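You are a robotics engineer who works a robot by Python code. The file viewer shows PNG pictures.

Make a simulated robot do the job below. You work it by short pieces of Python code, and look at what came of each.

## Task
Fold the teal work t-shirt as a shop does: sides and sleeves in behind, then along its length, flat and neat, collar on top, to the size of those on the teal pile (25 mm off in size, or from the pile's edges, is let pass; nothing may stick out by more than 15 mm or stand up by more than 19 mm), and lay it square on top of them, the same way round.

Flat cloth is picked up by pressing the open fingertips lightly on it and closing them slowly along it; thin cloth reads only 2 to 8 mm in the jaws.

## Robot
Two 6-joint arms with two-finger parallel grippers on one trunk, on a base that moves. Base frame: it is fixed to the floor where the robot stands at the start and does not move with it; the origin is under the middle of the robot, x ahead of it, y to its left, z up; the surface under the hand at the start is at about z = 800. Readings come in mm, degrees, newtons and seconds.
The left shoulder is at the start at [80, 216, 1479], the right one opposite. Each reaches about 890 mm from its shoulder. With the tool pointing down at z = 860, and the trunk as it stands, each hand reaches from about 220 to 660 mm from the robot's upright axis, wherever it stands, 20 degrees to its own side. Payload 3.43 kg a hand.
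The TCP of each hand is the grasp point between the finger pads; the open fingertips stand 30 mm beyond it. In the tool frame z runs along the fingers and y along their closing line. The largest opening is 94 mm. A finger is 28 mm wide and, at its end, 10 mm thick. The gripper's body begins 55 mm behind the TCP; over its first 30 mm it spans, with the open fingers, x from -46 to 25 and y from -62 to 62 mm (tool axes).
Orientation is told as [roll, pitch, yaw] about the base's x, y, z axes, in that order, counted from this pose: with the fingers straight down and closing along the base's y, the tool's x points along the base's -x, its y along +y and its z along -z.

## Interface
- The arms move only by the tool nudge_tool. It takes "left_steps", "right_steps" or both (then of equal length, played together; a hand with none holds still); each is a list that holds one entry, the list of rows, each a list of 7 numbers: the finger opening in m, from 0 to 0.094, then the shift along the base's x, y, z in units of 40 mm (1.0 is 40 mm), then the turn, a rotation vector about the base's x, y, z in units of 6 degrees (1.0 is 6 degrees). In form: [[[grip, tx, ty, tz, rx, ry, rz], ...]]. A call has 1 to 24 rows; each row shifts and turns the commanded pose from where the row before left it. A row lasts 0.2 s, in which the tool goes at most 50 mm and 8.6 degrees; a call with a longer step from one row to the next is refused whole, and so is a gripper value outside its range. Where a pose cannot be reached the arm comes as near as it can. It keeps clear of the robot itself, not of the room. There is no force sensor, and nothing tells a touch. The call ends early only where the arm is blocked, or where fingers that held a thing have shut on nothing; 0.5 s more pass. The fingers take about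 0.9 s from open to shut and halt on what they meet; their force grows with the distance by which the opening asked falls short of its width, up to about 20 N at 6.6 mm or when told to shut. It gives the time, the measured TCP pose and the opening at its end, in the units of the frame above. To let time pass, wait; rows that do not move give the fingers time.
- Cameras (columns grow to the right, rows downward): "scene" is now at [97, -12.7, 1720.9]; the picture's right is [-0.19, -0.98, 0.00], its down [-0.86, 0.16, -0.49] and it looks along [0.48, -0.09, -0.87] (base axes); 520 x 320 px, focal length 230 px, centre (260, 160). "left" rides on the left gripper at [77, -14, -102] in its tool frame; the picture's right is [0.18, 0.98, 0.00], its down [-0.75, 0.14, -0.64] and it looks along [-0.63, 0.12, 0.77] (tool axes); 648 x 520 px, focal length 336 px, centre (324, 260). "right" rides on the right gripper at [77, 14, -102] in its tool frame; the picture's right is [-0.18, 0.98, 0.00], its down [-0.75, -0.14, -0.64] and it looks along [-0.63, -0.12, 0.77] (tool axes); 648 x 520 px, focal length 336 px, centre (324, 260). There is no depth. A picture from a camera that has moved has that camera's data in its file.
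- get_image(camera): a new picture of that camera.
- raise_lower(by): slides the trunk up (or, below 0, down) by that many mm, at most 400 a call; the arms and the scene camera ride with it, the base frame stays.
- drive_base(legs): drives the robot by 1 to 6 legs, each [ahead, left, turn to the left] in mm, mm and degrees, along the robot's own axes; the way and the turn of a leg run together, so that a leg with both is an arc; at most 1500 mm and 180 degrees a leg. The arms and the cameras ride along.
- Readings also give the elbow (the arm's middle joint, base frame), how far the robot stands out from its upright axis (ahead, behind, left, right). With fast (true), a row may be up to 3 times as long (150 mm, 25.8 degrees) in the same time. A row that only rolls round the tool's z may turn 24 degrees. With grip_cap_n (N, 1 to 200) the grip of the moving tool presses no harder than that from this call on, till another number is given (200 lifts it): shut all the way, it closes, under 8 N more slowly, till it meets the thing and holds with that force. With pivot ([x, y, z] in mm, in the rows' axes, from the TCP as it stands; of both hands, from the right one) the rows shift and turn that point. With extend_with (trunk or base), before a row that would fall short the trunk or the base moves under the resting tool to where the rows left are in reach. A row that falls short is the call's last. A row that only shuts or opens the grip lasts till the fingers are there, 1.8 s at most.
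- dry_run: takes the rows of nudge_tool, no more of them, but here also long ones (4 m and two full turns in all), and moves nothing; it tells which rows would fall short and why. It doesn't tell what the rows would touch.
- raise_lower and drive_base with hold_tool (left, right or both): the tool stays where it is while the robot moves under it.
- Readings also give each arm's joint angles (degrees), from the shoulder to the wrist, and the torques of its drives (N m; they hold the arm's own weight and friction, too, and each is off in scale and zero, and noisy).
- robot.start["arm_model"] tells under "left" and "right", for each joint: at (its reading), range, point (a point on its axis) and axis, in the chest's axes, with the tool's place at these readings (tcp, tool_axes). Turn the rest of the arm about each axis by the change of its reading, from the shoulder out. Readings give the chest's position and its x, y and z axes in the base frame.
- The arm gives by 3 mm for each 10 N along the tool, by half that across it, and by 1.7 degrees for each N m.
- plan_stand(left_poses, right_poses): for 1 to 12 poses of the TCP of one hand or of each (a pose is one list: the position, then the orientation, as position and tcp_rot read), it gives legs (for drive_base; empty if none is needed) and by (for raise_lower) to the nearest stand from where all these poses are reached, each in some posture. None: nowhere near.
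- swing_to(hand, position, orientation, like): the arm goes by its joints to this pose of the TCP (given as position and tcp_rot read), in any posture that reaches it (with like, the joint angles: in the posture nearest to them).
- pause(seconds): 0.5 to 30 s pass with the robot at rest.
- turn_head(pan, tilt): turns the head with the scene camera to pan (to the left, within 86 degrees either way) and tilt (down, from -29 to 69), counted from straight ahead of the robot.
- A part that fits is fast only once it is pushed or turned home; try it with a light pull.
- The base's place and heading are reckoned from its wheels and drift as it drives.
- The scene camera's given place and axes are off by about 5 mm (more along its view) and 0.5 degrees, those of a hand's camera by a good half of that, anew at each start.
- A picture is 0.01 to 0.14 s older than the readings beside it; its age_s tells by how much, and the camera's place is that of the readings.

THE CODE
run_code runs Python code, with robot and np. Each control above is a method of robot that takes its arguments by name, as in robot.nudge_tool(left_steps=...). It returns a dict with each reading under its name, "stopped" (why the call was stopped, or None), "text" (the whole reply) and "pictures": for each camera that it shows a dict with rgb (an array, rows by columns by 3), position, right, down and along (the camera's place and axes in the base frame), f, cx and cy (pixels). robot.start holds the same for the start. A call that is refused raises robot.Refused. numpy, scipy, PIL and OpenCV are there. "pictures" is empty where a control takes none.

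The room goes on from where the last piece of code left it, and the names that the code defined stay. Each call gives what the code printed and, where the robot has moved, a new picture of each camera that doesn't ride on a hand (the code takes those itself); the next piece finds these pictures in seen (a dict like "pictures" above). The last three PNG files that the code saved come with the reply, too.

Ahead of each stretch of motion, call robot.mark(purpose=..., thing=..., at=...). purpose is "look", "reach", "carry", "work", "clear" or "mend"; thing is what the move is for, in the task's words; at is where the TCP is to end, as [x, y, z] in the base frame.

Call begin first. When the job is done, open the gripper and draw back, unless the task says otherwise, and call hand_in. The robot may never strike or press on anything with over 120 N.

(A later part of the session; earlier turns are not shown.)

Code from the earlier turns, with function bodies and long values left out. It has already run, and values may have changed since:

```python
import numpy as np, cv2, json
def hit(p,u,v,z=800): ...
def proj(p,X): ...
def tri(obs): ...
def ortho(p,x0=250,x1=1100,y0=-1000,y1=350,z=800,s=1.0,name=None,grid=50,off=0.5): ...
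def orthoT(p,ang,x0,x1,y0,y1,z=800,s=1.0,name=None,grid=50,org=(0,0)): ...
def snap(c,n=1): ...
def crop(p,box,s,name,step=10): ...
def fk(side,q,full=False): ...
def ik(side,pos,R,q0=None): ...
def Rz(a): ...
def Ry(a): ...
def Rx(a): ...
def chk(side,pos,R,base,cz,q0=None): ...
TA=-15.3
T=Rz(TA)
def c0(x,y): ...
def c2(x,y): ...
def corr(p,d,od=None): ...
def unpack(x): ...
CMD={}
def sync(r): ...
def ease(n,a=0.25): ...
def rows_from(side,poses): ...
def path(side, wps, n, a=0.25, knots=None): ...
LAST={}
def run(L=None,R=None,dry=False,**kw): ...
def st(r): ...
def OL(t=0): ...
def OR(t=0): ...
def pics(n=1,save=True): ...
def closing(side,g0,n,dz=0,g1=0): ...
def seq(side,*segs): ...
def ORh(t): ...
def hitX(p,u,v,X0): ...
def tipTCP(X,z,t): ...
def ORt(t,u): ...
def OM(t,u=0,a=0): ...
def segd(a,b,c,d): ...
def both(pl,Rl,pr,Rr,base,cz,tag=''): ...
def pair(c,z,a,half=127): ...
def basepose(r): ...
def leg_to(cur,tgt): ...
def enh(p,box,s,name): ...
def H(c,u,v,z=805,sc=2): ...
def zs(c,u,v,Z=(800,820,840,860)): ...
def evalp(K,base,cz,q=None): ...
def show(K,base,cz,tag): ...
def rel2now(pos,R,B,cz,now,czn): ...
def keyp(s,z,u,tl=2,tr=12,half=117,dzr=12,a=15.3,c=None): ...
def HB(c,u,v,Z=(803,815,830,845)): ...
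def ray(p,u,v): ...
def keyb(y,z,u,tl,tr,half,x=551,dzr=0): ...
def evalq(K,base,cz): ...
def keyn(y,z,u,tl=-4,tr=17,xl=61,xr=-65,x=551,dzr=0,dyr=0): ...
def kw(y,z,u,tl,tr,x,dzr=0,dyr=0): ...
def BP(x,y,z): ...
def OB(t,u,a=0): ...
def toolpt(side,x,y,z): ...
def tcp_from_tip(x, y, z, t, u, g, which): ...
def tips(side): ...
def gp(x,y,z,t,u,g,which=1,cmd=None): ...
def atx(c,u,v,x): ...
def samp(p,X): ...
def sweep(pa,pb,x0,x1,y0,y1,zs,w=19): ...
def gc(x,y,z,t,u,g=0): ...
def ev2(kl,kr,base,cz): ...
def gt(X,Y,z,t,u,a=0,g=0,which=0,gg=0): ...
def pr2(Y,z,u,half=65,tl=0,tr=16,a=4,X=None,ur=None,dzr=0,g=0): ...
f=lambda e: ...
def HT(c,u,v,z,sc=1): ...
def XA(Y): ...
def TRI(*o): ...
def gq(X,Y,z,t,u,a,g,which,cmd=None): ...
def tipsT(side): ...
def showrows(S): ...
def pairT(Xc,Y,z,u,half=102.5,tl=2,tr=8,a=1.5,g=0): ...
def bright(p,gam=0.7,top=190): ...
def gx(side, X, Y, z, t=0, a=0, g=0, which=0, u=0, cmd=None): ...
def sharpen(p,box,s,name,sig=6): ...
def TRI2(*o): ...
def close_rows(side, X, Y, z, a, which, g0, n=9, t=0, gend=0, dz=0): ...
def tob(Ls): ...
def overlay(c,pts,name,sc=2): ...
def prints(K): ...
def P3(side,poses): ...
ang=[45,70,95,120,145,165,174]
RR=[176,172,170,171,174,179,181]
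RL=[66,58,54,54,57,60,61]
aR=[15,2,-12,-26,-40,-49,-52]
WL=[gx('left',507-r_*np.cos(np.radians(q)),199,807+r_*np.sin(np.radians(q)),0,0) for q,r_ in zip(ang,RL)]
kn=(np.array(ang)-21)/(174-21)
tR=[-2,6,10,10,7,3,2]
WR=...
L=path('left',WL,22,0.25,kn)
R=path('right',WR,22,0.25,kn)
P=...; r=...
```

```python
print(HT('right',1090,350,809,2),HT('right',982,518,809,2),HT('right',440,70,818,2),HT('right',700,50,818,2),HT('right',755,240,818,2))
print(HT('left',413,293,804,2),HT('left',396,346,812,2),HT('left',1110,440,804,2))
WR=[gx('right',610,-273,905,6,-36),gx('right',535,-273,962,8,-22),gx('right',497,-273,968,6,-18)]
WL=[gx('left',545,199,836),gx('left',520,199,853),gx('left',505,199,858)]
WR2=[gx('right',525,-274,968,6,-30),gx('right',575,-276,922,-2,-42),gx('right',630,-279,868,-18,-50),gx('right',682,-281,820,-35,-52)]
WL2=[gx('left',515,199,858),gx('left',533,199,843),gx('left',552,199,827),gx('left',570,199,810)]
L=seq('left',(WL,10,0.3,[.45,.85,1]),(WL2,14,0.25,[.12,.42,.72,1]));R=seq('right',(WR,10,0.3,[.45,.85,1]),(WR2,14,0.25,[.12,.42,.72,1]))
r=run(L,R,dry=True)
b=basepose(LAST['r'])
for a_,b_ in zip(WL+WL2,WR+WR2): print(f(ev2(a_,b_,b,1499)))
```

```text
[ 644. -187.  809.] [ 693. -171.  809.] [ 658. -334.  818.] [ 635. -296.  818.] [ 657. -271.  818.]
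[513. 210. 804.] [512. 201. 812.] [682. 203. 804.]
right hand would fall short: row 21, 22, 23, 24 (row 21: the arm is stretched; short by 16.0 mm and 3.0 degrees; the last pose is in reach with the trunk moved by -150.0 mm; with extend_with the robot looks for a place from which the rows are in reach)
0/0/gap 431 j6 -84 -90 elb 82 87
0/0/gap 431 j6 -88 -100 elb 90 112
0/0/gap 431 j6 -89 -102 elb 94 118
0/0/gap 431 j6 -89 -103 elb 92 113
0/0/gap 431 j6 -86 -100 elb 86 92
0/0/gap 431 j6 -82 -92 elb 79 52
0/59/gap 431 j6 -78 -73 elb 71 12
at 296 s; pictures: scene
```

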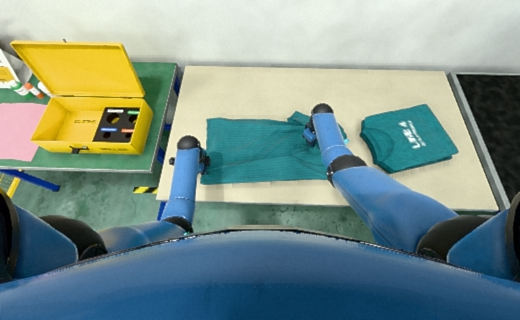

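```python
FL=[gx('left',840,195,802),gx('left',880,205,815,5),gx('left',775,205,900),gx('left',690,205,812)]
FR=[gx('right',880,-225,802,0,25),gx('right',1000,-290,830,28),gx('right',785,-290,1020,15),gx('right',570,-290,820,0)]
for bx in (220,255,285):
  for cz in (1430,1499):
    print(bx,cz,'relay',[f(ev2(a_,b_,(bx,-50,0),cz)) for a_,b_ in zip((WL+WL2)[2::2],(WR+WR2)[2::2])])
    print('     far',[f(ev2(a_,b_,(bx,-50,0),cz)) for a_,b_ in zip(FL,FR)])
```

```text
220 1430 relay ['0/0/gap 414 j6 -98 -111 elb 122 143', '0/0/gap 422 j6 -97 -114 elb 116 122', '0/0/gap 431 j6 -92 -106 elb 105 55']
     far ['0/14/gap 422 j6 -73 -59 elb 36 12', '0/23/gap 431 j6 -65 -31 elb 27 12', '0/0/gap 431 j6 -102 -109 elb 82 107', '0/0/gap 431 j6 -91 -94 elb 86 107']
220 1499 relay ['0/0/gap 415 j6 -86 -97 elb 109 132', '0/0/gap 420 j6 -84 -101 elb 102 111', '0/0/gap 431 j6 -80 -80 elb 91 12']
     far ['22/47/gap 422 j6 -51 -49 elb 12 12', '29/62/gap 431 j6 -47 -24 elb 12 12', '0/0/gap 431 j6 -90 -98 elb 69 100', '0/0/gap 431 j6 -78 -81 elb 70 93']
255 1430 relay ['0/0/gap 404 j6 -96 -108 elb 125 146', '0/0/gap 412 j6 -95 -113 elb 120 127', '0/0/gap 431 j6 -91 -110 elb 109 65']
     far ['0/0/gap 422 j6 -80 -71 elb 53 32', '0/0/gap 431 j6 -75 -39 elb 48 24', '0/0/gap 431 j6 -105 -112 elb 90 114', '0/0/gap 431 j6 -92 -93 elb 92 111']
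255 1499 relay ['0/0/gap 406 j6 -84 -94 elb 112 135', '0/0/gap 410 j6 -83 -100 elb 106 116', '0/0/gap 431 j6 -79 -94 elb 95 42']
     far ['1/26/gap 422 j6 -54 -51 elb 12 12', '7/36/gap 431 j6 -49 -24 elb 12 12', '0/0/gap 431 j6 -92 -100 elb 78 107', '0/0/gap 431 j6 -80 -80 elb 77 97']
285 1430 relay ['0/14/gap 392 j6 -93 -105 elb 128 146', '0/0/gap 400 j6 -93 -112 elb 122 131', '0/0/gap 431 j6 -89 -112 elb 113 73']
     far ['0/0/gap 422 j6 -84 -78 elb 63 49', '0/0/gap 431 j6 -79 -49 elb 60 45', '0/0/gap 431 j6 -106 -113 elb 97 120', '0/0/gap 429 j6 -93 -91 elb 97 115']
285 1499 relay ['0/0/gap 394 j6 -81 -90 elb 114 137', '0/0/gap 399 j6 -81 -99 elb 109 120', '0/0/gap 431 j6 -77 -98 elb 98 53']
     far ['0/8/gap 422 j6 -67 -53 elb 40 12', '0/15/gap 431 j6 -61 -25 elb 35 12', '0/0/gap 431 j6 -94 -101 elb 85 112', '0/0/gap 430 j6 -80 -79 elb 83 101']
at 296 s; pictures: none, as the robot has not moved
```

```python
cur=basepose(LAST['r']);leg=leg_to(cur,(268,-50,0));print(leg)
robot.mark(purpose='mend',thing='near side and sleeve of the teal work t-shirt',at=[float(v) for v in T@WR2[-1][0]])
r=robot.drive_base(legs=[leg],hold_tool='both');LAST['r']=r;st(r)
r=robot.raise_lower(by=-55,hold_tool='both');LAST['r']=r;st(r);sync(r);CMD['left'][2]=0;CMD['right'][2]=0;print(basepose(r))
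L=seq('left',(WL,10,0.3,[.45,.85,1]),(WL2,14,0.25,[.12,.42,.72,1]));R=seq('right',(WR,10,0.3,[.45,.85,1]),(WR2,14,0.25,[.12,.42,.72,1]))
r=run(L,R,dry=True)
P=pics(3)
orthoT(bright(P['scene']),TA,300,1000,-700,400,z=805,s=1.4,name='o.png',grid=50)
```

```text
[162.2028154701247, 1.0006640438092043, 0.29999999999999893]
left [567.4 199.2 844. ] err [-0.3  0.2  0.6] rot err [-0.1  0.   0.2] open 5.2 tq [-1.05, 1.17, -1.0, 4.53, -0.21, 0.03, 0.02]
right [ 694.3 -271.3  856.4] err [0.9 0.9 1.5] rot err [ 0.1 -0.2  0.3] open 3.9 tq [0.58, 8.3, 0.39, 7.31, 0.01, 0.05, 0.03]
t 300.3 chest [ 270.2  -46.1 1498.9]
left [567.8 198.9 844.6] err [ 0.2 -0.1  1.2] rot err [0.  0.  0.2] open 5.3 tq [-0.74, 1.73, -0.92, 4.34, -0.24, 0.07, -0.02]
right [ 694.2 -271.3  856.2] err [0.8 0.8 1.3] rot err [ 0.1 -0.1  0.3] open 3.9 tq [0.5, 8.28, 0.29, 7.42, -0.02, 0.12, 0.04]
t 301.8 chest [ 270.9  -46.2 1443.6]
[271.  -46.3   0.6]
every row is in reach
at 302 s; pictures: scene, l.png, r.png, o.png
```

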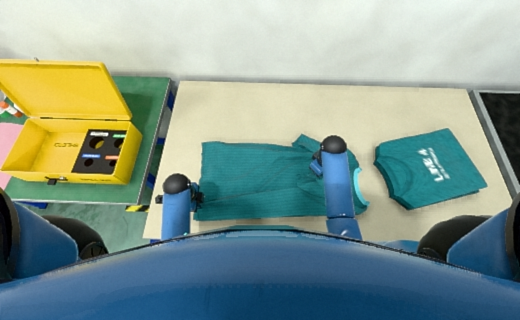

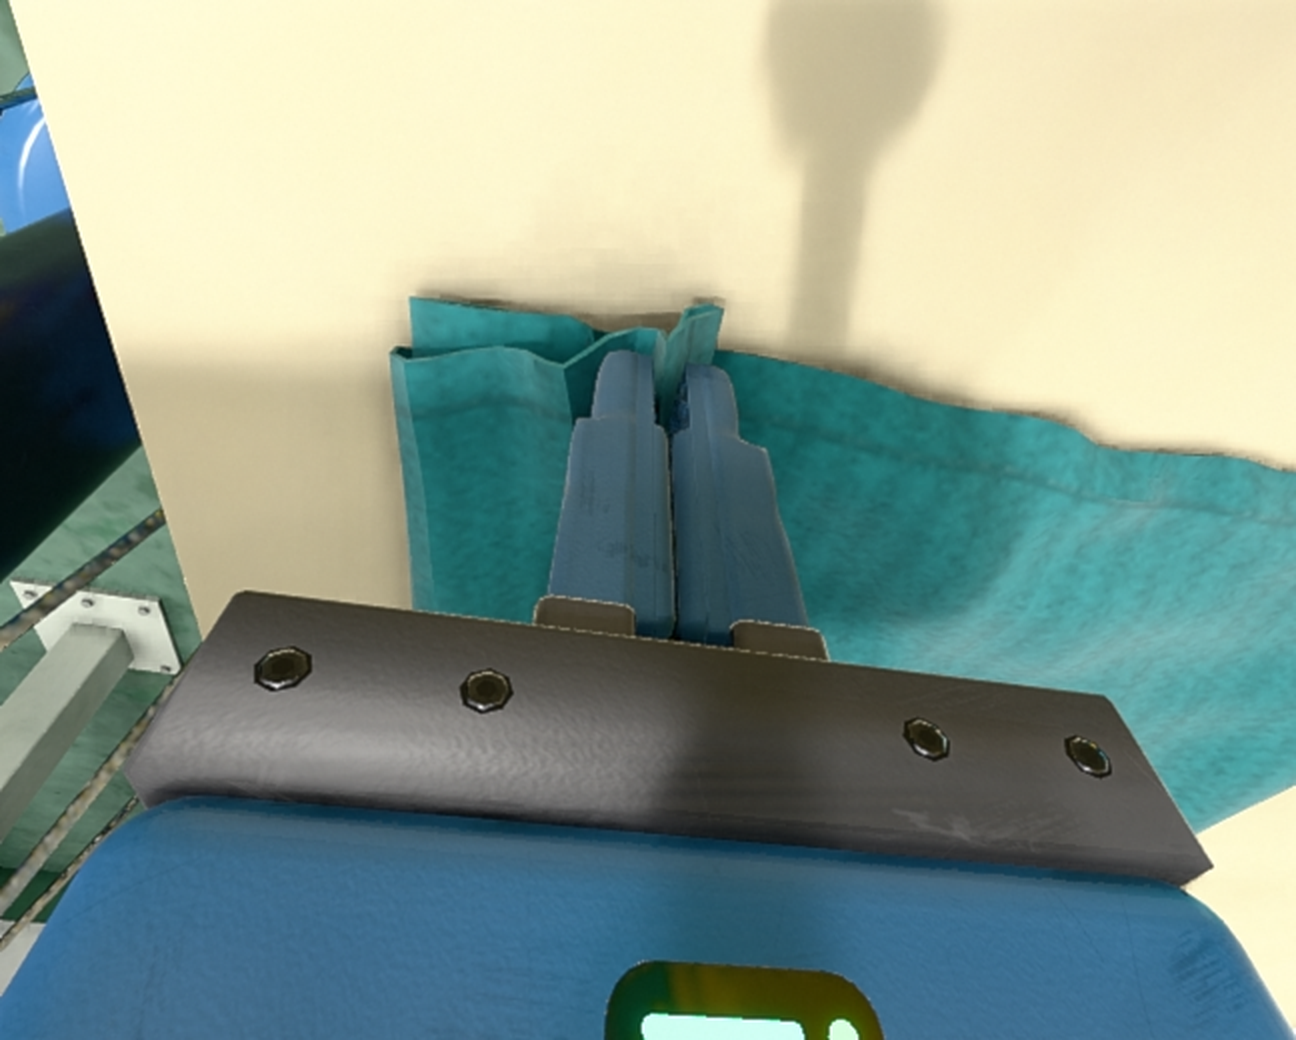

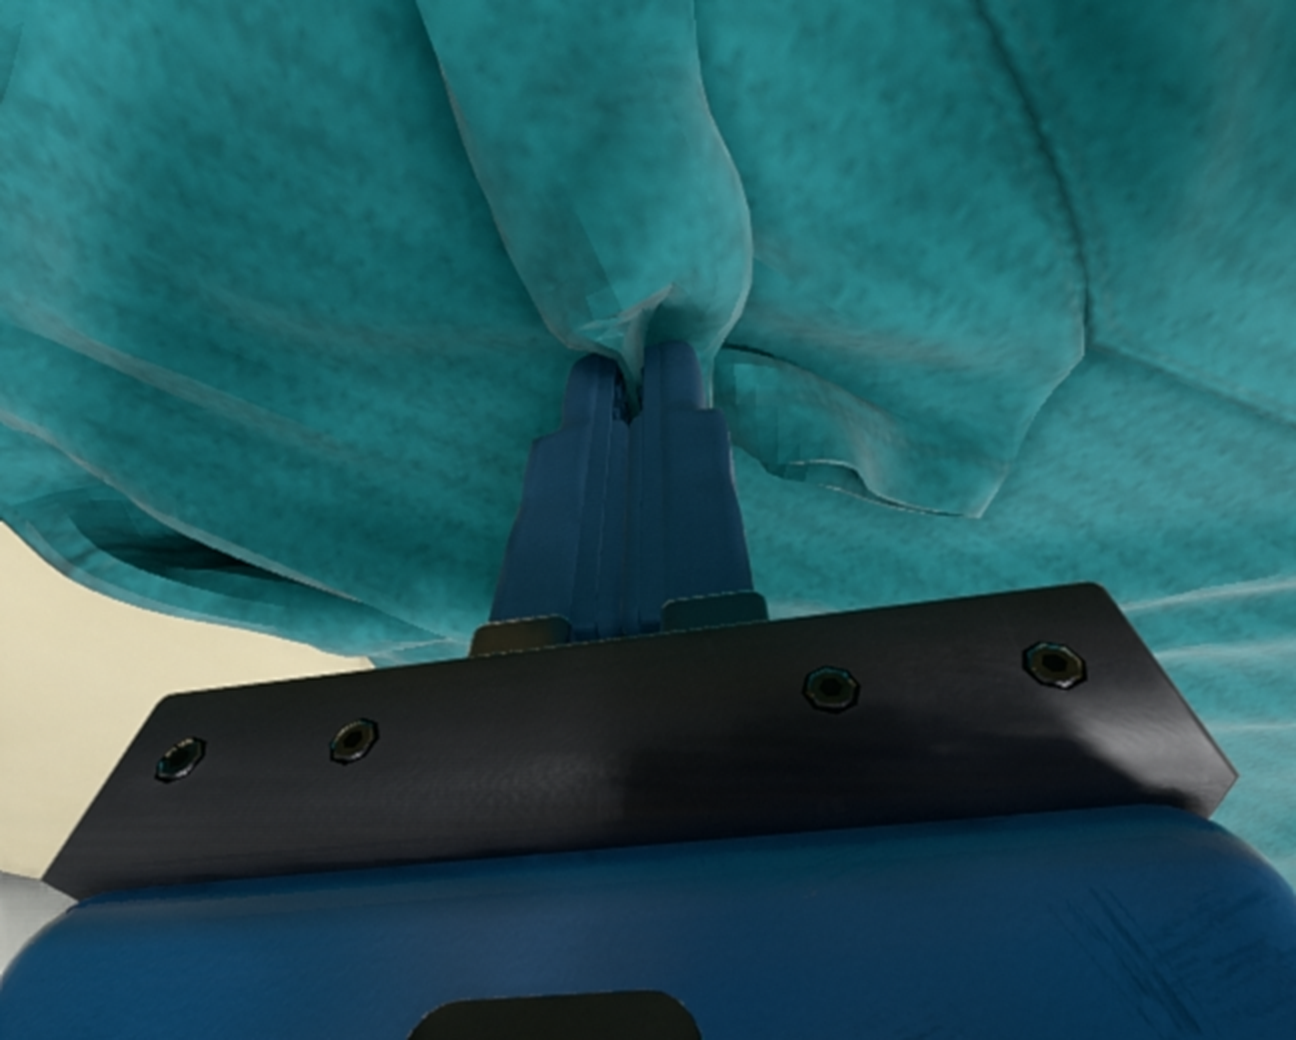

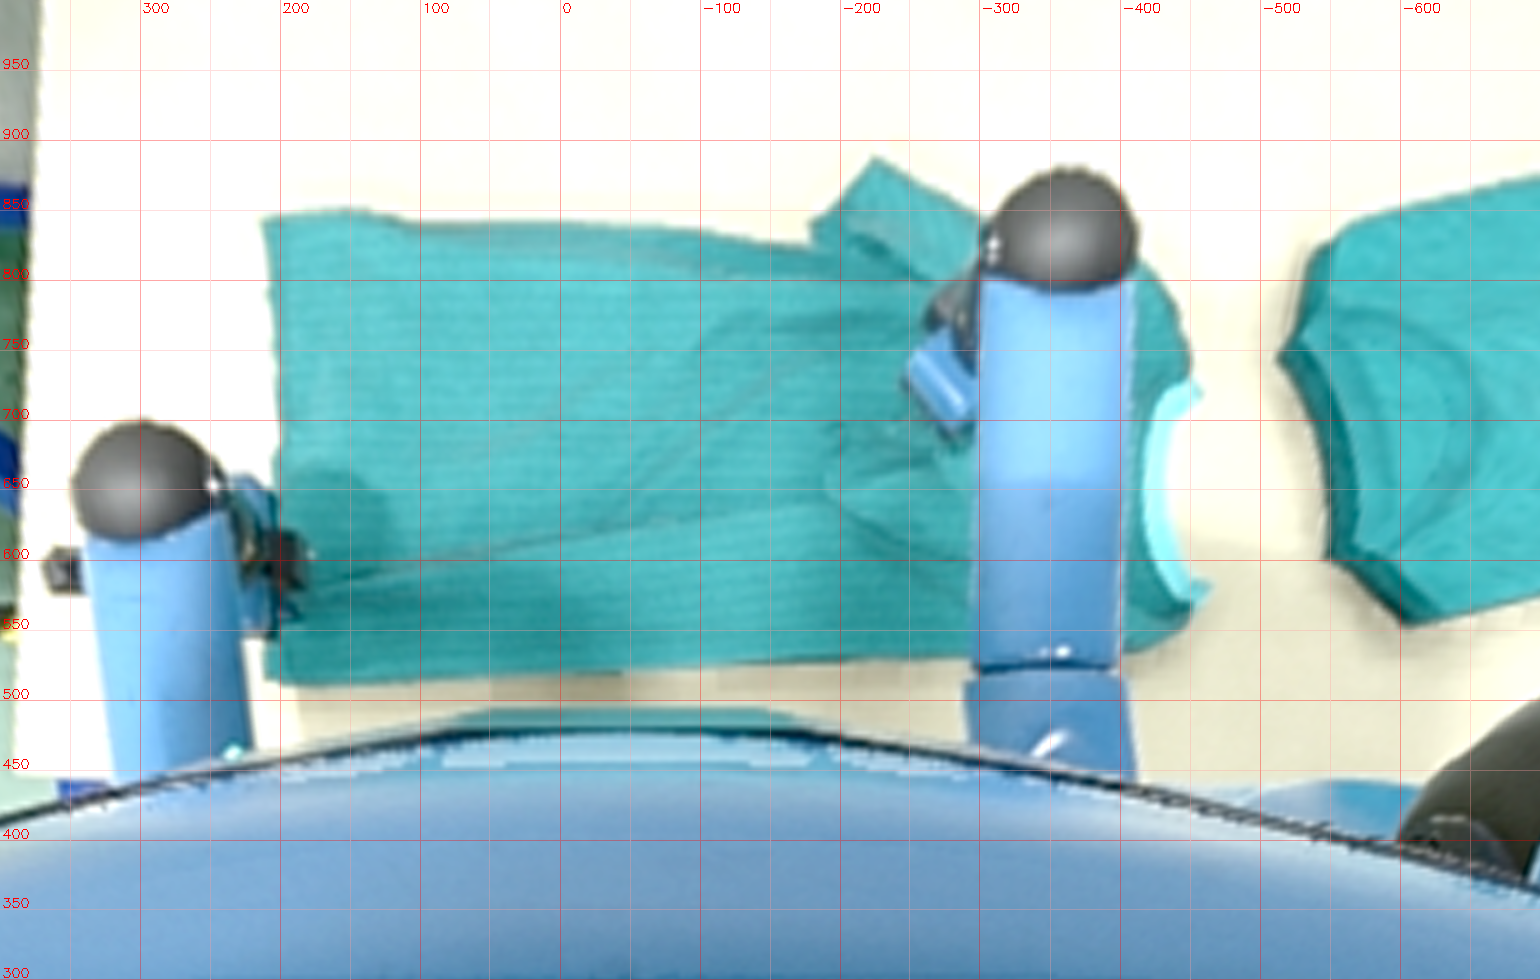

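```python
WR=[gx('right',610,-273,905,6,-36),gx('right',530,-275,965,6,-22),gx('right',462,-278,955,-6,-12)]
WL=[gx('left',548,199,834),gx('left',520,199,853),gx('left',495,199,856,-3)]
L=seq('left',(WL,12,0.3,[.42,.78,1]));R=seq('right',(WR,12,0.3,[.42,.78,1]))
print([f(ev2(a_,b_,basepose(LAST['r']),1444)) for a_,b_ in zip(WL,WR)])
r=run(L,R,dry=True)
if 'every row' in r['text']:
    r=run(L,R);P=pics(3)
    orthoT(bright(P['scene']),TA,300,1000,-700,400,z=805,s=1.4,name='o.png',grid=50)
```

```text
['0/0/gap 418 j6 -91 -100 elb 115 123', '0/0/gap 403 j6 -92 -106 elb 121 142', '0/0/gap 375 j6 -95 -113 elb 123 143']
every row is in reach
left [496.3 199.1 885.3] err [-0.3  0.1 -0.7] rot err [-0.1 -0.1  0.2] open 5.2 tq [-0.47, 0.18, -1.17, 4.97, -0.28, -0.11, -0.04]
right [ 466.2 -278.4  985. ] err [1.1 0.3 0.2] rot err [-0.1 -0.2 -0.2] open 3.9 tq [0.19, -2.34, 0.44, 7.23, -0.01, -0.21, 0.02]
t 305.0 chest [ 270.7  -46.2 1443.7]
at 305 s; pictures: scene, l.png, r.png, o.png
```

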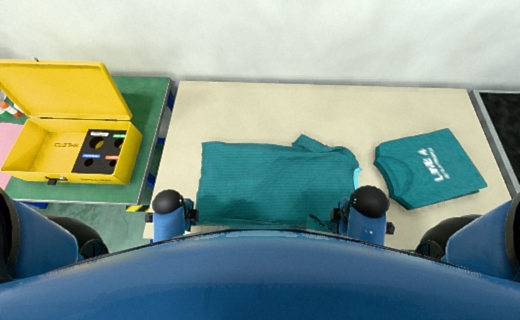

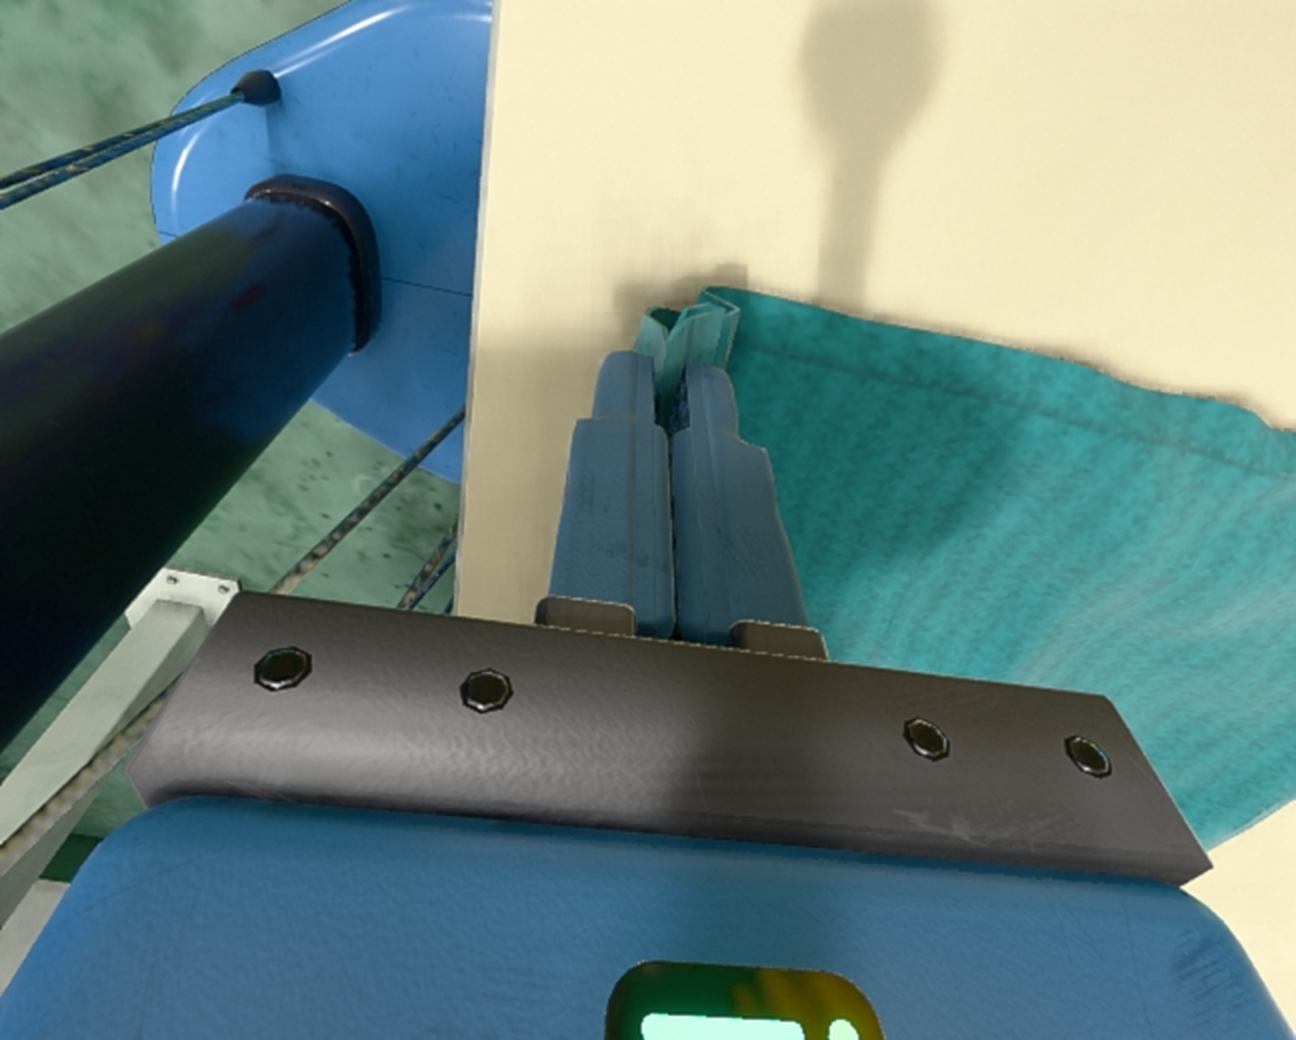

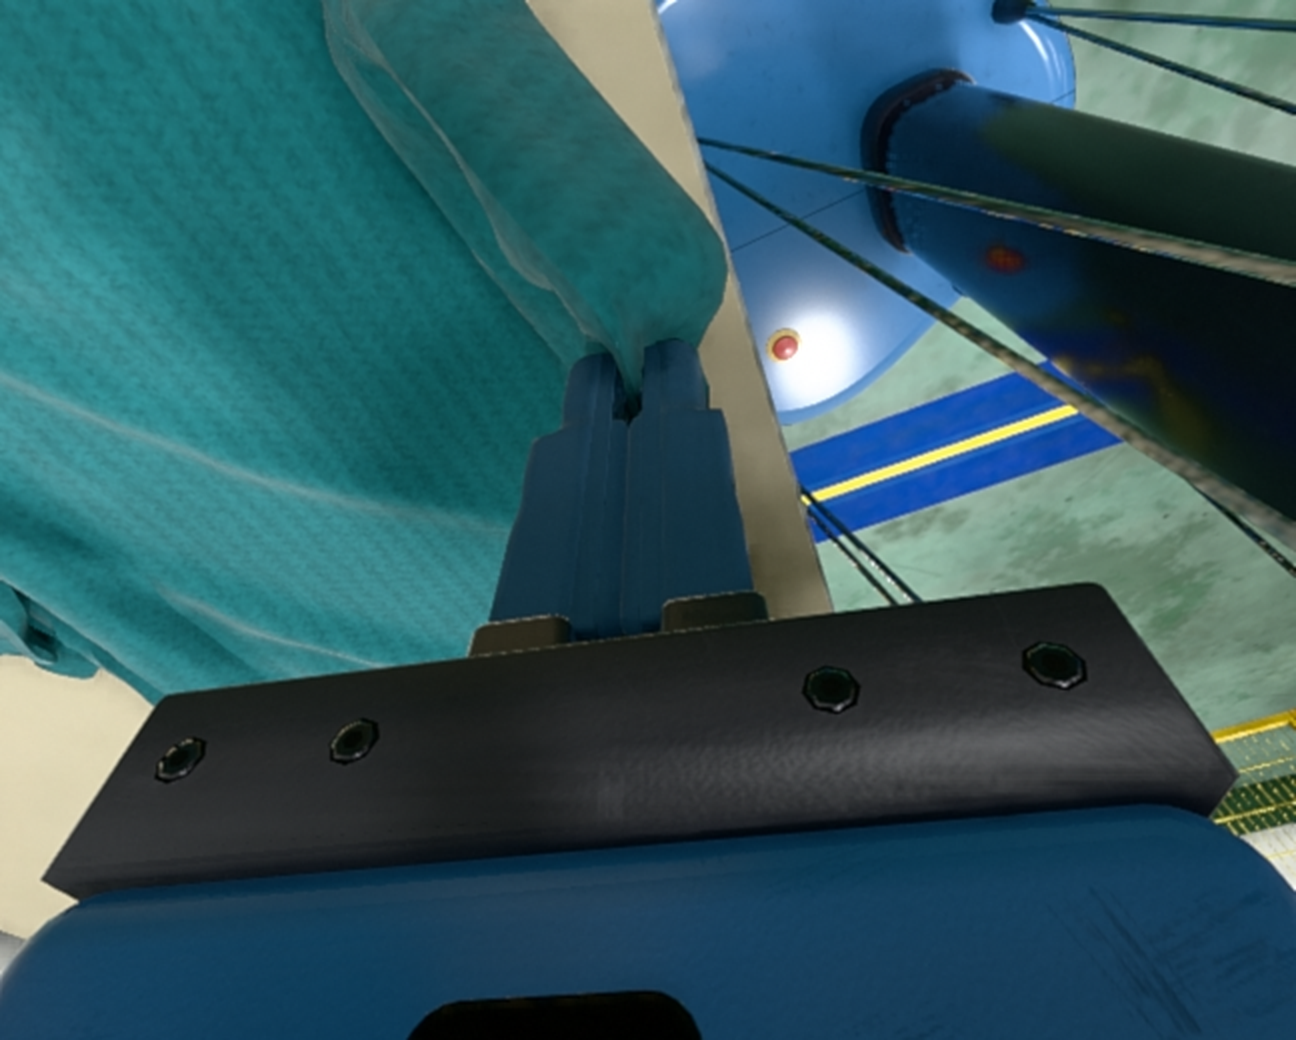

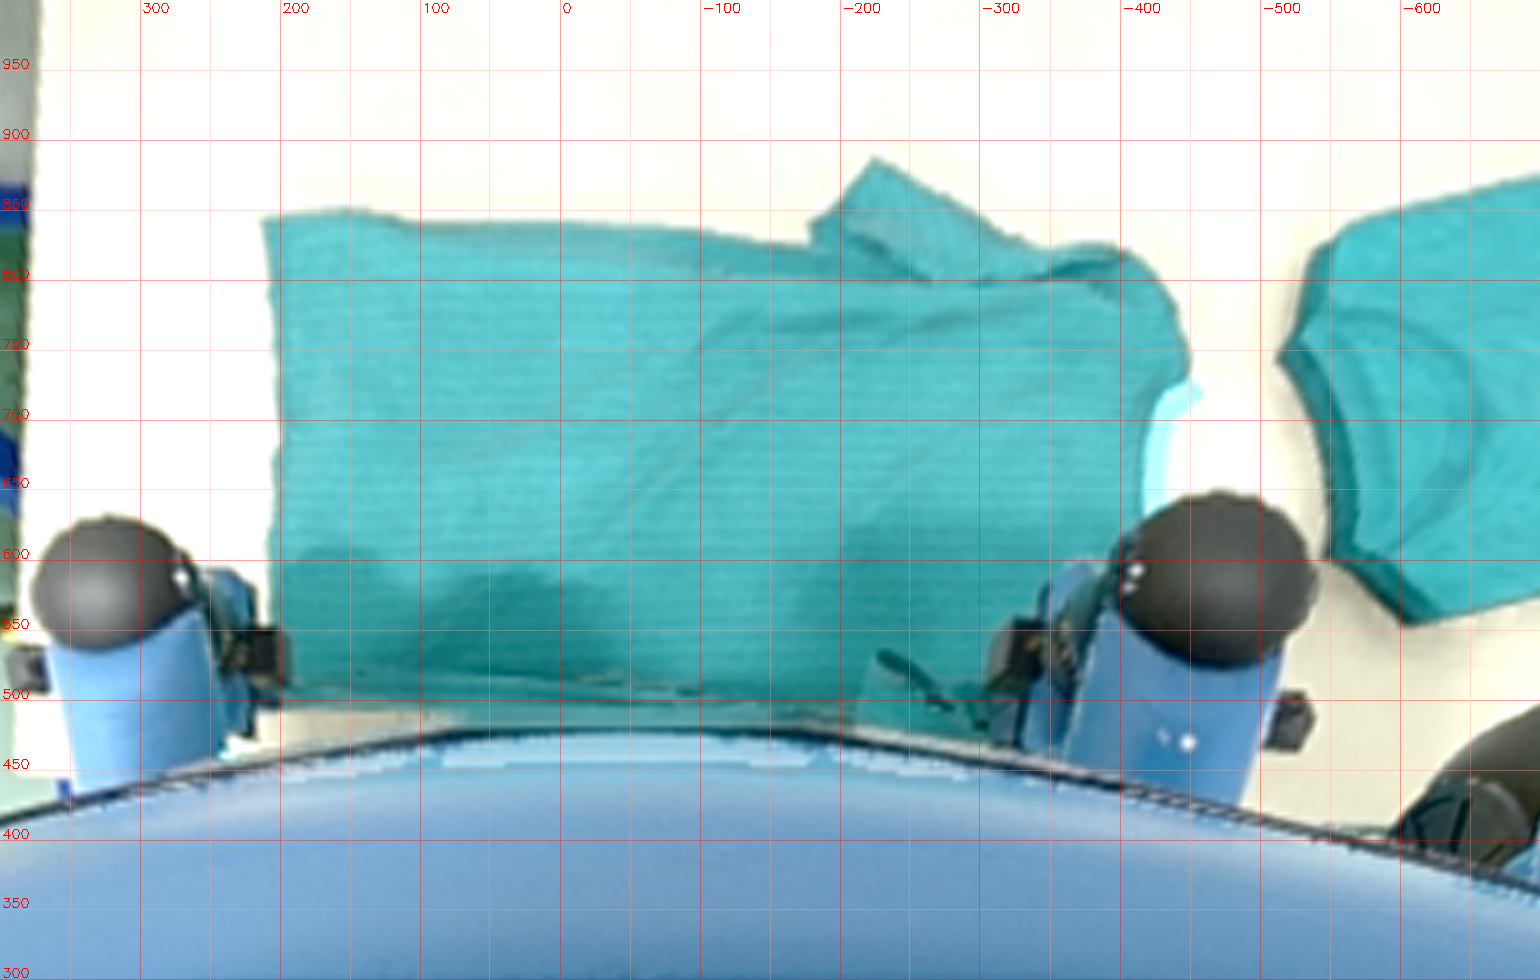

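```python
WR2=[gx('right',522,-277,962,6,-28),gx('right',578,-278,926,0,-42),gx('right',634,-281,874,-18,-50),gx('right',684,-284,820,-38,-52)]
WL2=[gx('left',516,199,858),gx('left',538,199,845),gx('left',558,199,828),gx('left',577,199,810)]
L=seq('left',(WL2,16,0.25,[.2,.46,.74,1]));R=seq('right',(WR2,16,0.25,[.2,.46,.74,1]))
r=run(L,R,dry=True)
p,Rm,_=WR2[-1]
print('lowest body corner',min((p+Rm@np.array([x,y,-55]))[2] for x in(-46,25) for y in(-62,62)))
if 'every row' in r['text']:
    robot.mark(purpose='work',thing='fold the near side and sleeve of the teal work t-shirt in',at=[float(v) for v in T@WR2[-1][0]])
    r=run(L,R);P=pics(3)
    orthoT(bright(P['scene']),TA,300,1000,-700,400,z=805,s=1.4,name='o.png',grid=50)
```

```text
every row is in reach
lowest body corner 848.8099025863805
left [576.  198.9 839.7] err [-1.  -0.1 -0.3] rot err [-0.1  0.1  0.2] open 5.5 tq [-0.49, 1.98, -0.77, 4.54, -0.14, 0.25, 0.0]
right [ 696.7 -298.1  843.6] err [ 1.3  0.4 -0. ] rot err [-0.1 -0.3 -0. ] open 3.9 tq [0.44, 12.7, 0.29, 6.87, 0.39, -0.64, 0.06]
t 308.7 chest [ 270.8  -46.3 1443.7]
at 309 s; pictures: scene, l.png, r.png, o.png
```

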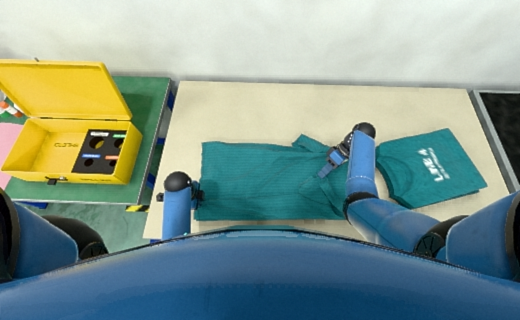

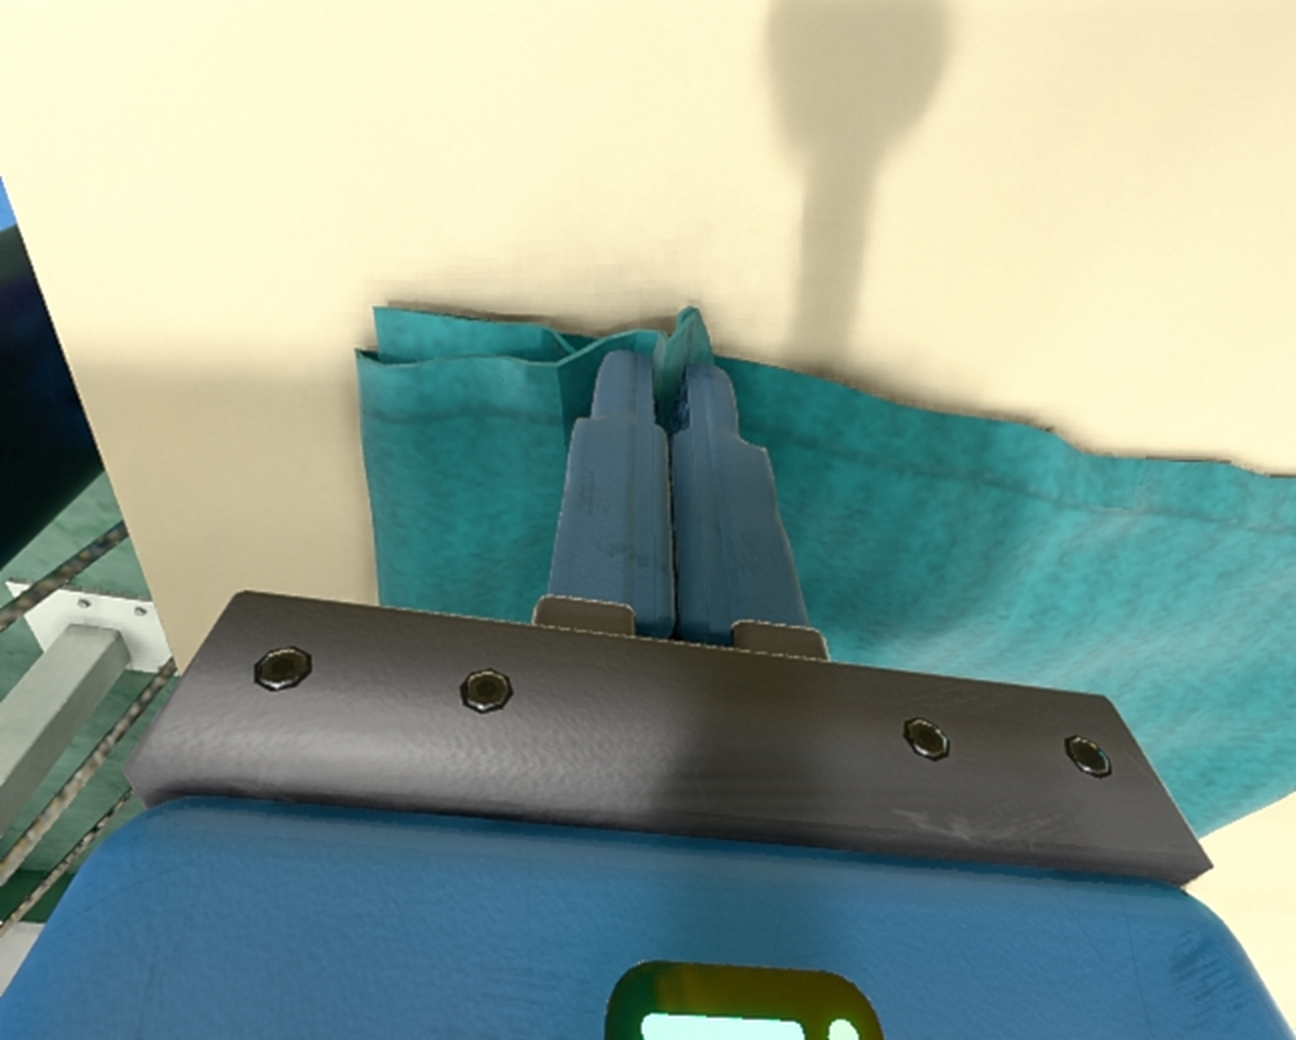

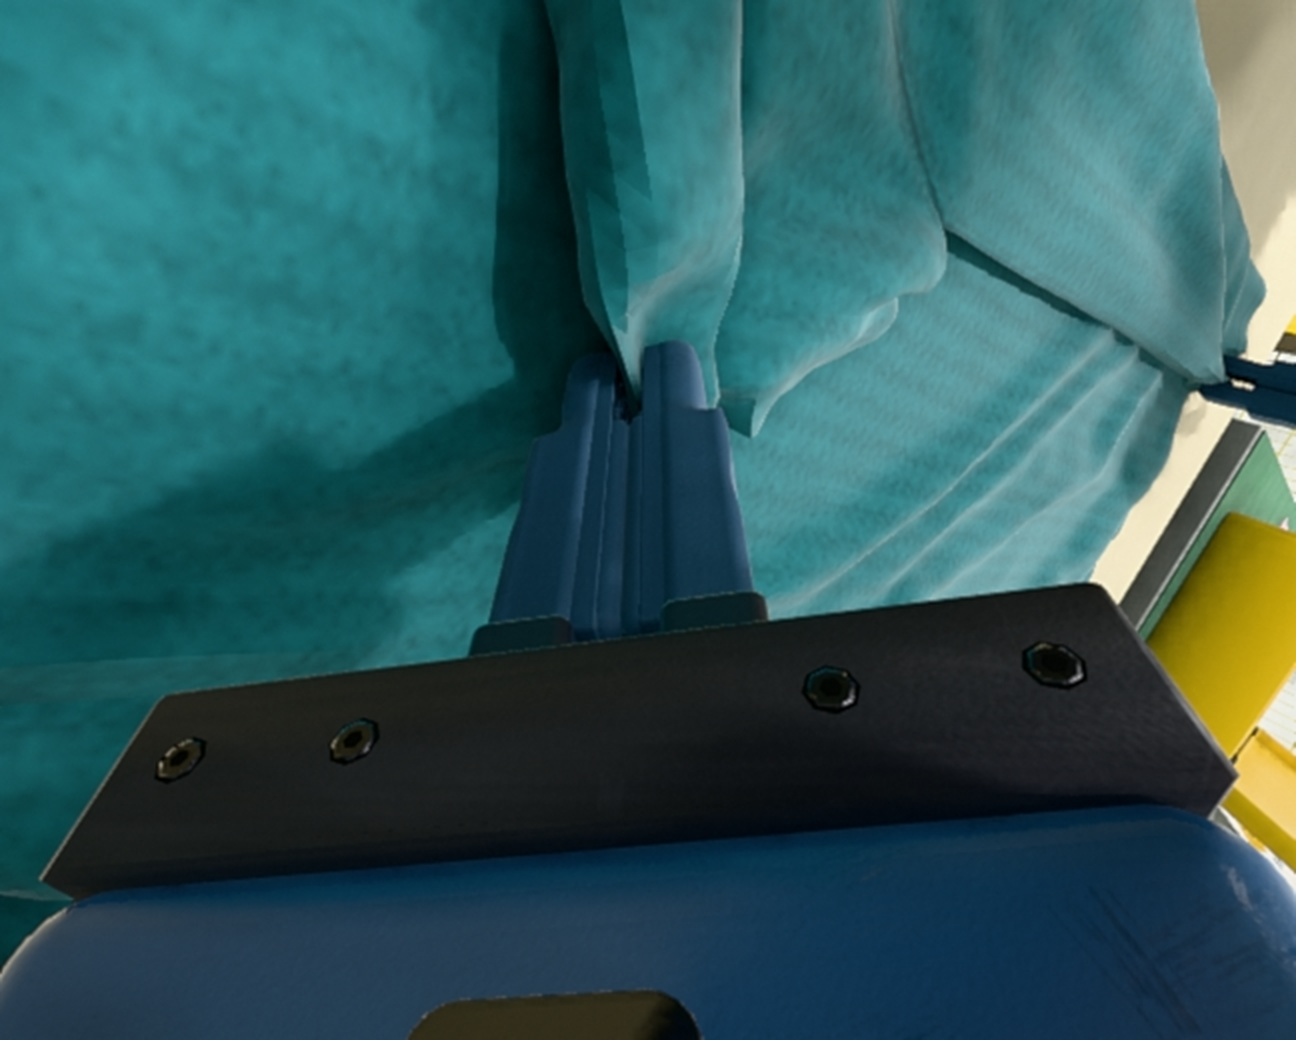

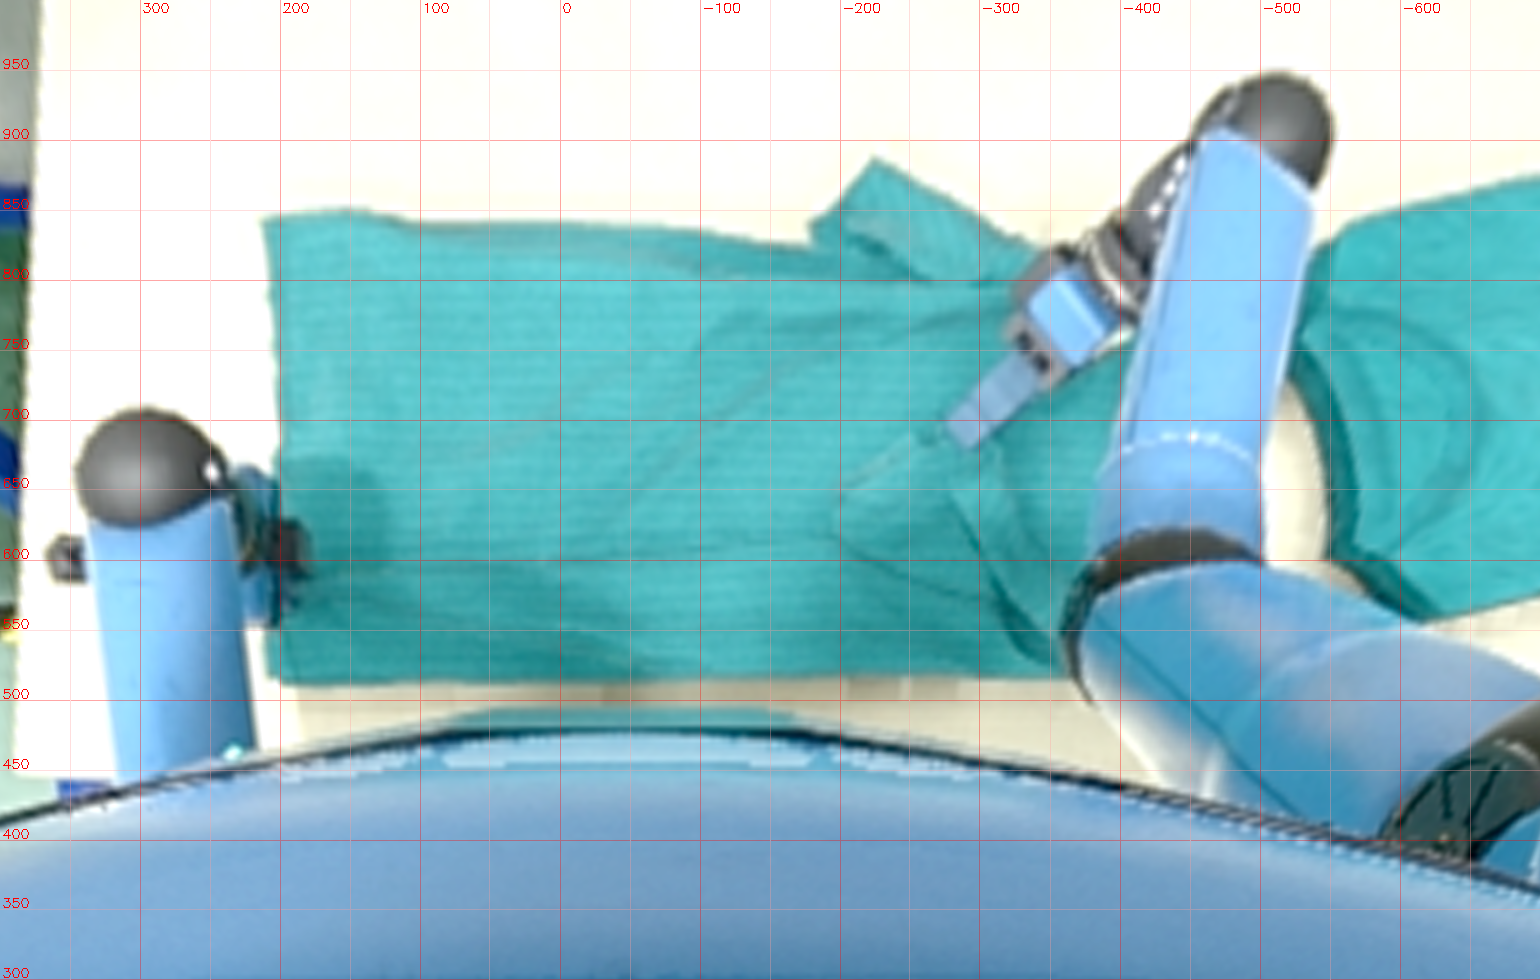

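```python
WRr=[gx('right',684,-284,819,-20,-52,14,-1),gx('right',696,-300,814,-5,-52,24,-1),gx('right',713,-322,812,5,-52,24,-1)]
WRu=[gx('right',722,-334,835,5,-48,24,-1),gx('right',730,-330,935,5,-15,40)]
WLr=[gx('left',576,199,809.5,2,0,14,-1),gx('left',578,199,810,3,0,32,-1),gx('left',594,199,812,3,0,36,-1)]
WLu=[gx('left',606,201,835,3,0,36,-1),gx('left',720,225,915,0,0,50)]
L=seq('left',(WLr,9,0.15,[.35,.7,1]),(WLu,8));R=seq('right',(WRr,9,0.15,[.35,.65,1]),(WRu,8))
showrows(R[:10])
r=run(L,R,dry=True)
if 'every row' in r['text']:
    robot.mark(purpose='clear',thing='near side and sleeve of the teal work t-shirt',at=[float(v) for v in T@WRu[-1][0]])
    r=run(L,R);P=pics(3)
    orthoT(bright(P['scene']),TA,300,1000,-700,400,z=805,s=1.4,name='o.png',grid=50)
```

```text
[ 684. -284.  820.] [ 685. -285.  819.] low 813.2 g 2
[ 684. -284.  820.] [ 687. -288.  817.] low 811.8 g 7
[ 684. -284.  819.] [ 691. -293.  815.] low 810.9 g 12
[ 686. -286.  818.] [ 696. -299.  813.] low 810.5 g 17
[ 692. -295.  815.] [ 705. -311.  812.] low 810.3 g 21
[ 698. -303.  814.] [ 713. -322.  812.] low 811.5 g 24
[ 704. -311.  813.] [ 719. -330.  813.] low 812.8 g 24
[ 711. -319.  812.] [ 725. -338.  814.] low 811.6 g 24
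[ 713. -322.  812.] [ 728. -341.  814.] low 811.1 g 24
[ 715. -325.  816.] [ 730. -344.  818.] low 815.4 g 24
every row is in reach
left [719.5 225.6 944.4] err [-0.5  0.6 -0.6] rot err [-0.1  0.3  0.1] open 50.2 tq [-1.32, 7.91, -0.89, 5.02, -0.13, 0.06, -0.04]
right [ 728.9 -329.6  964.7] err [ 1.4 -0.3 -0.2] rot err [-0.1 -0.2 -0.1] open 39.8 tq [0.26, 10.3, 0.42, 7.47, 0.02, 0.03, 0.06]
t 312.6 chest [ 270.9  -46.2 1443.7]
at 313 s; pictures: scene, l.png, r.png, o.png
```

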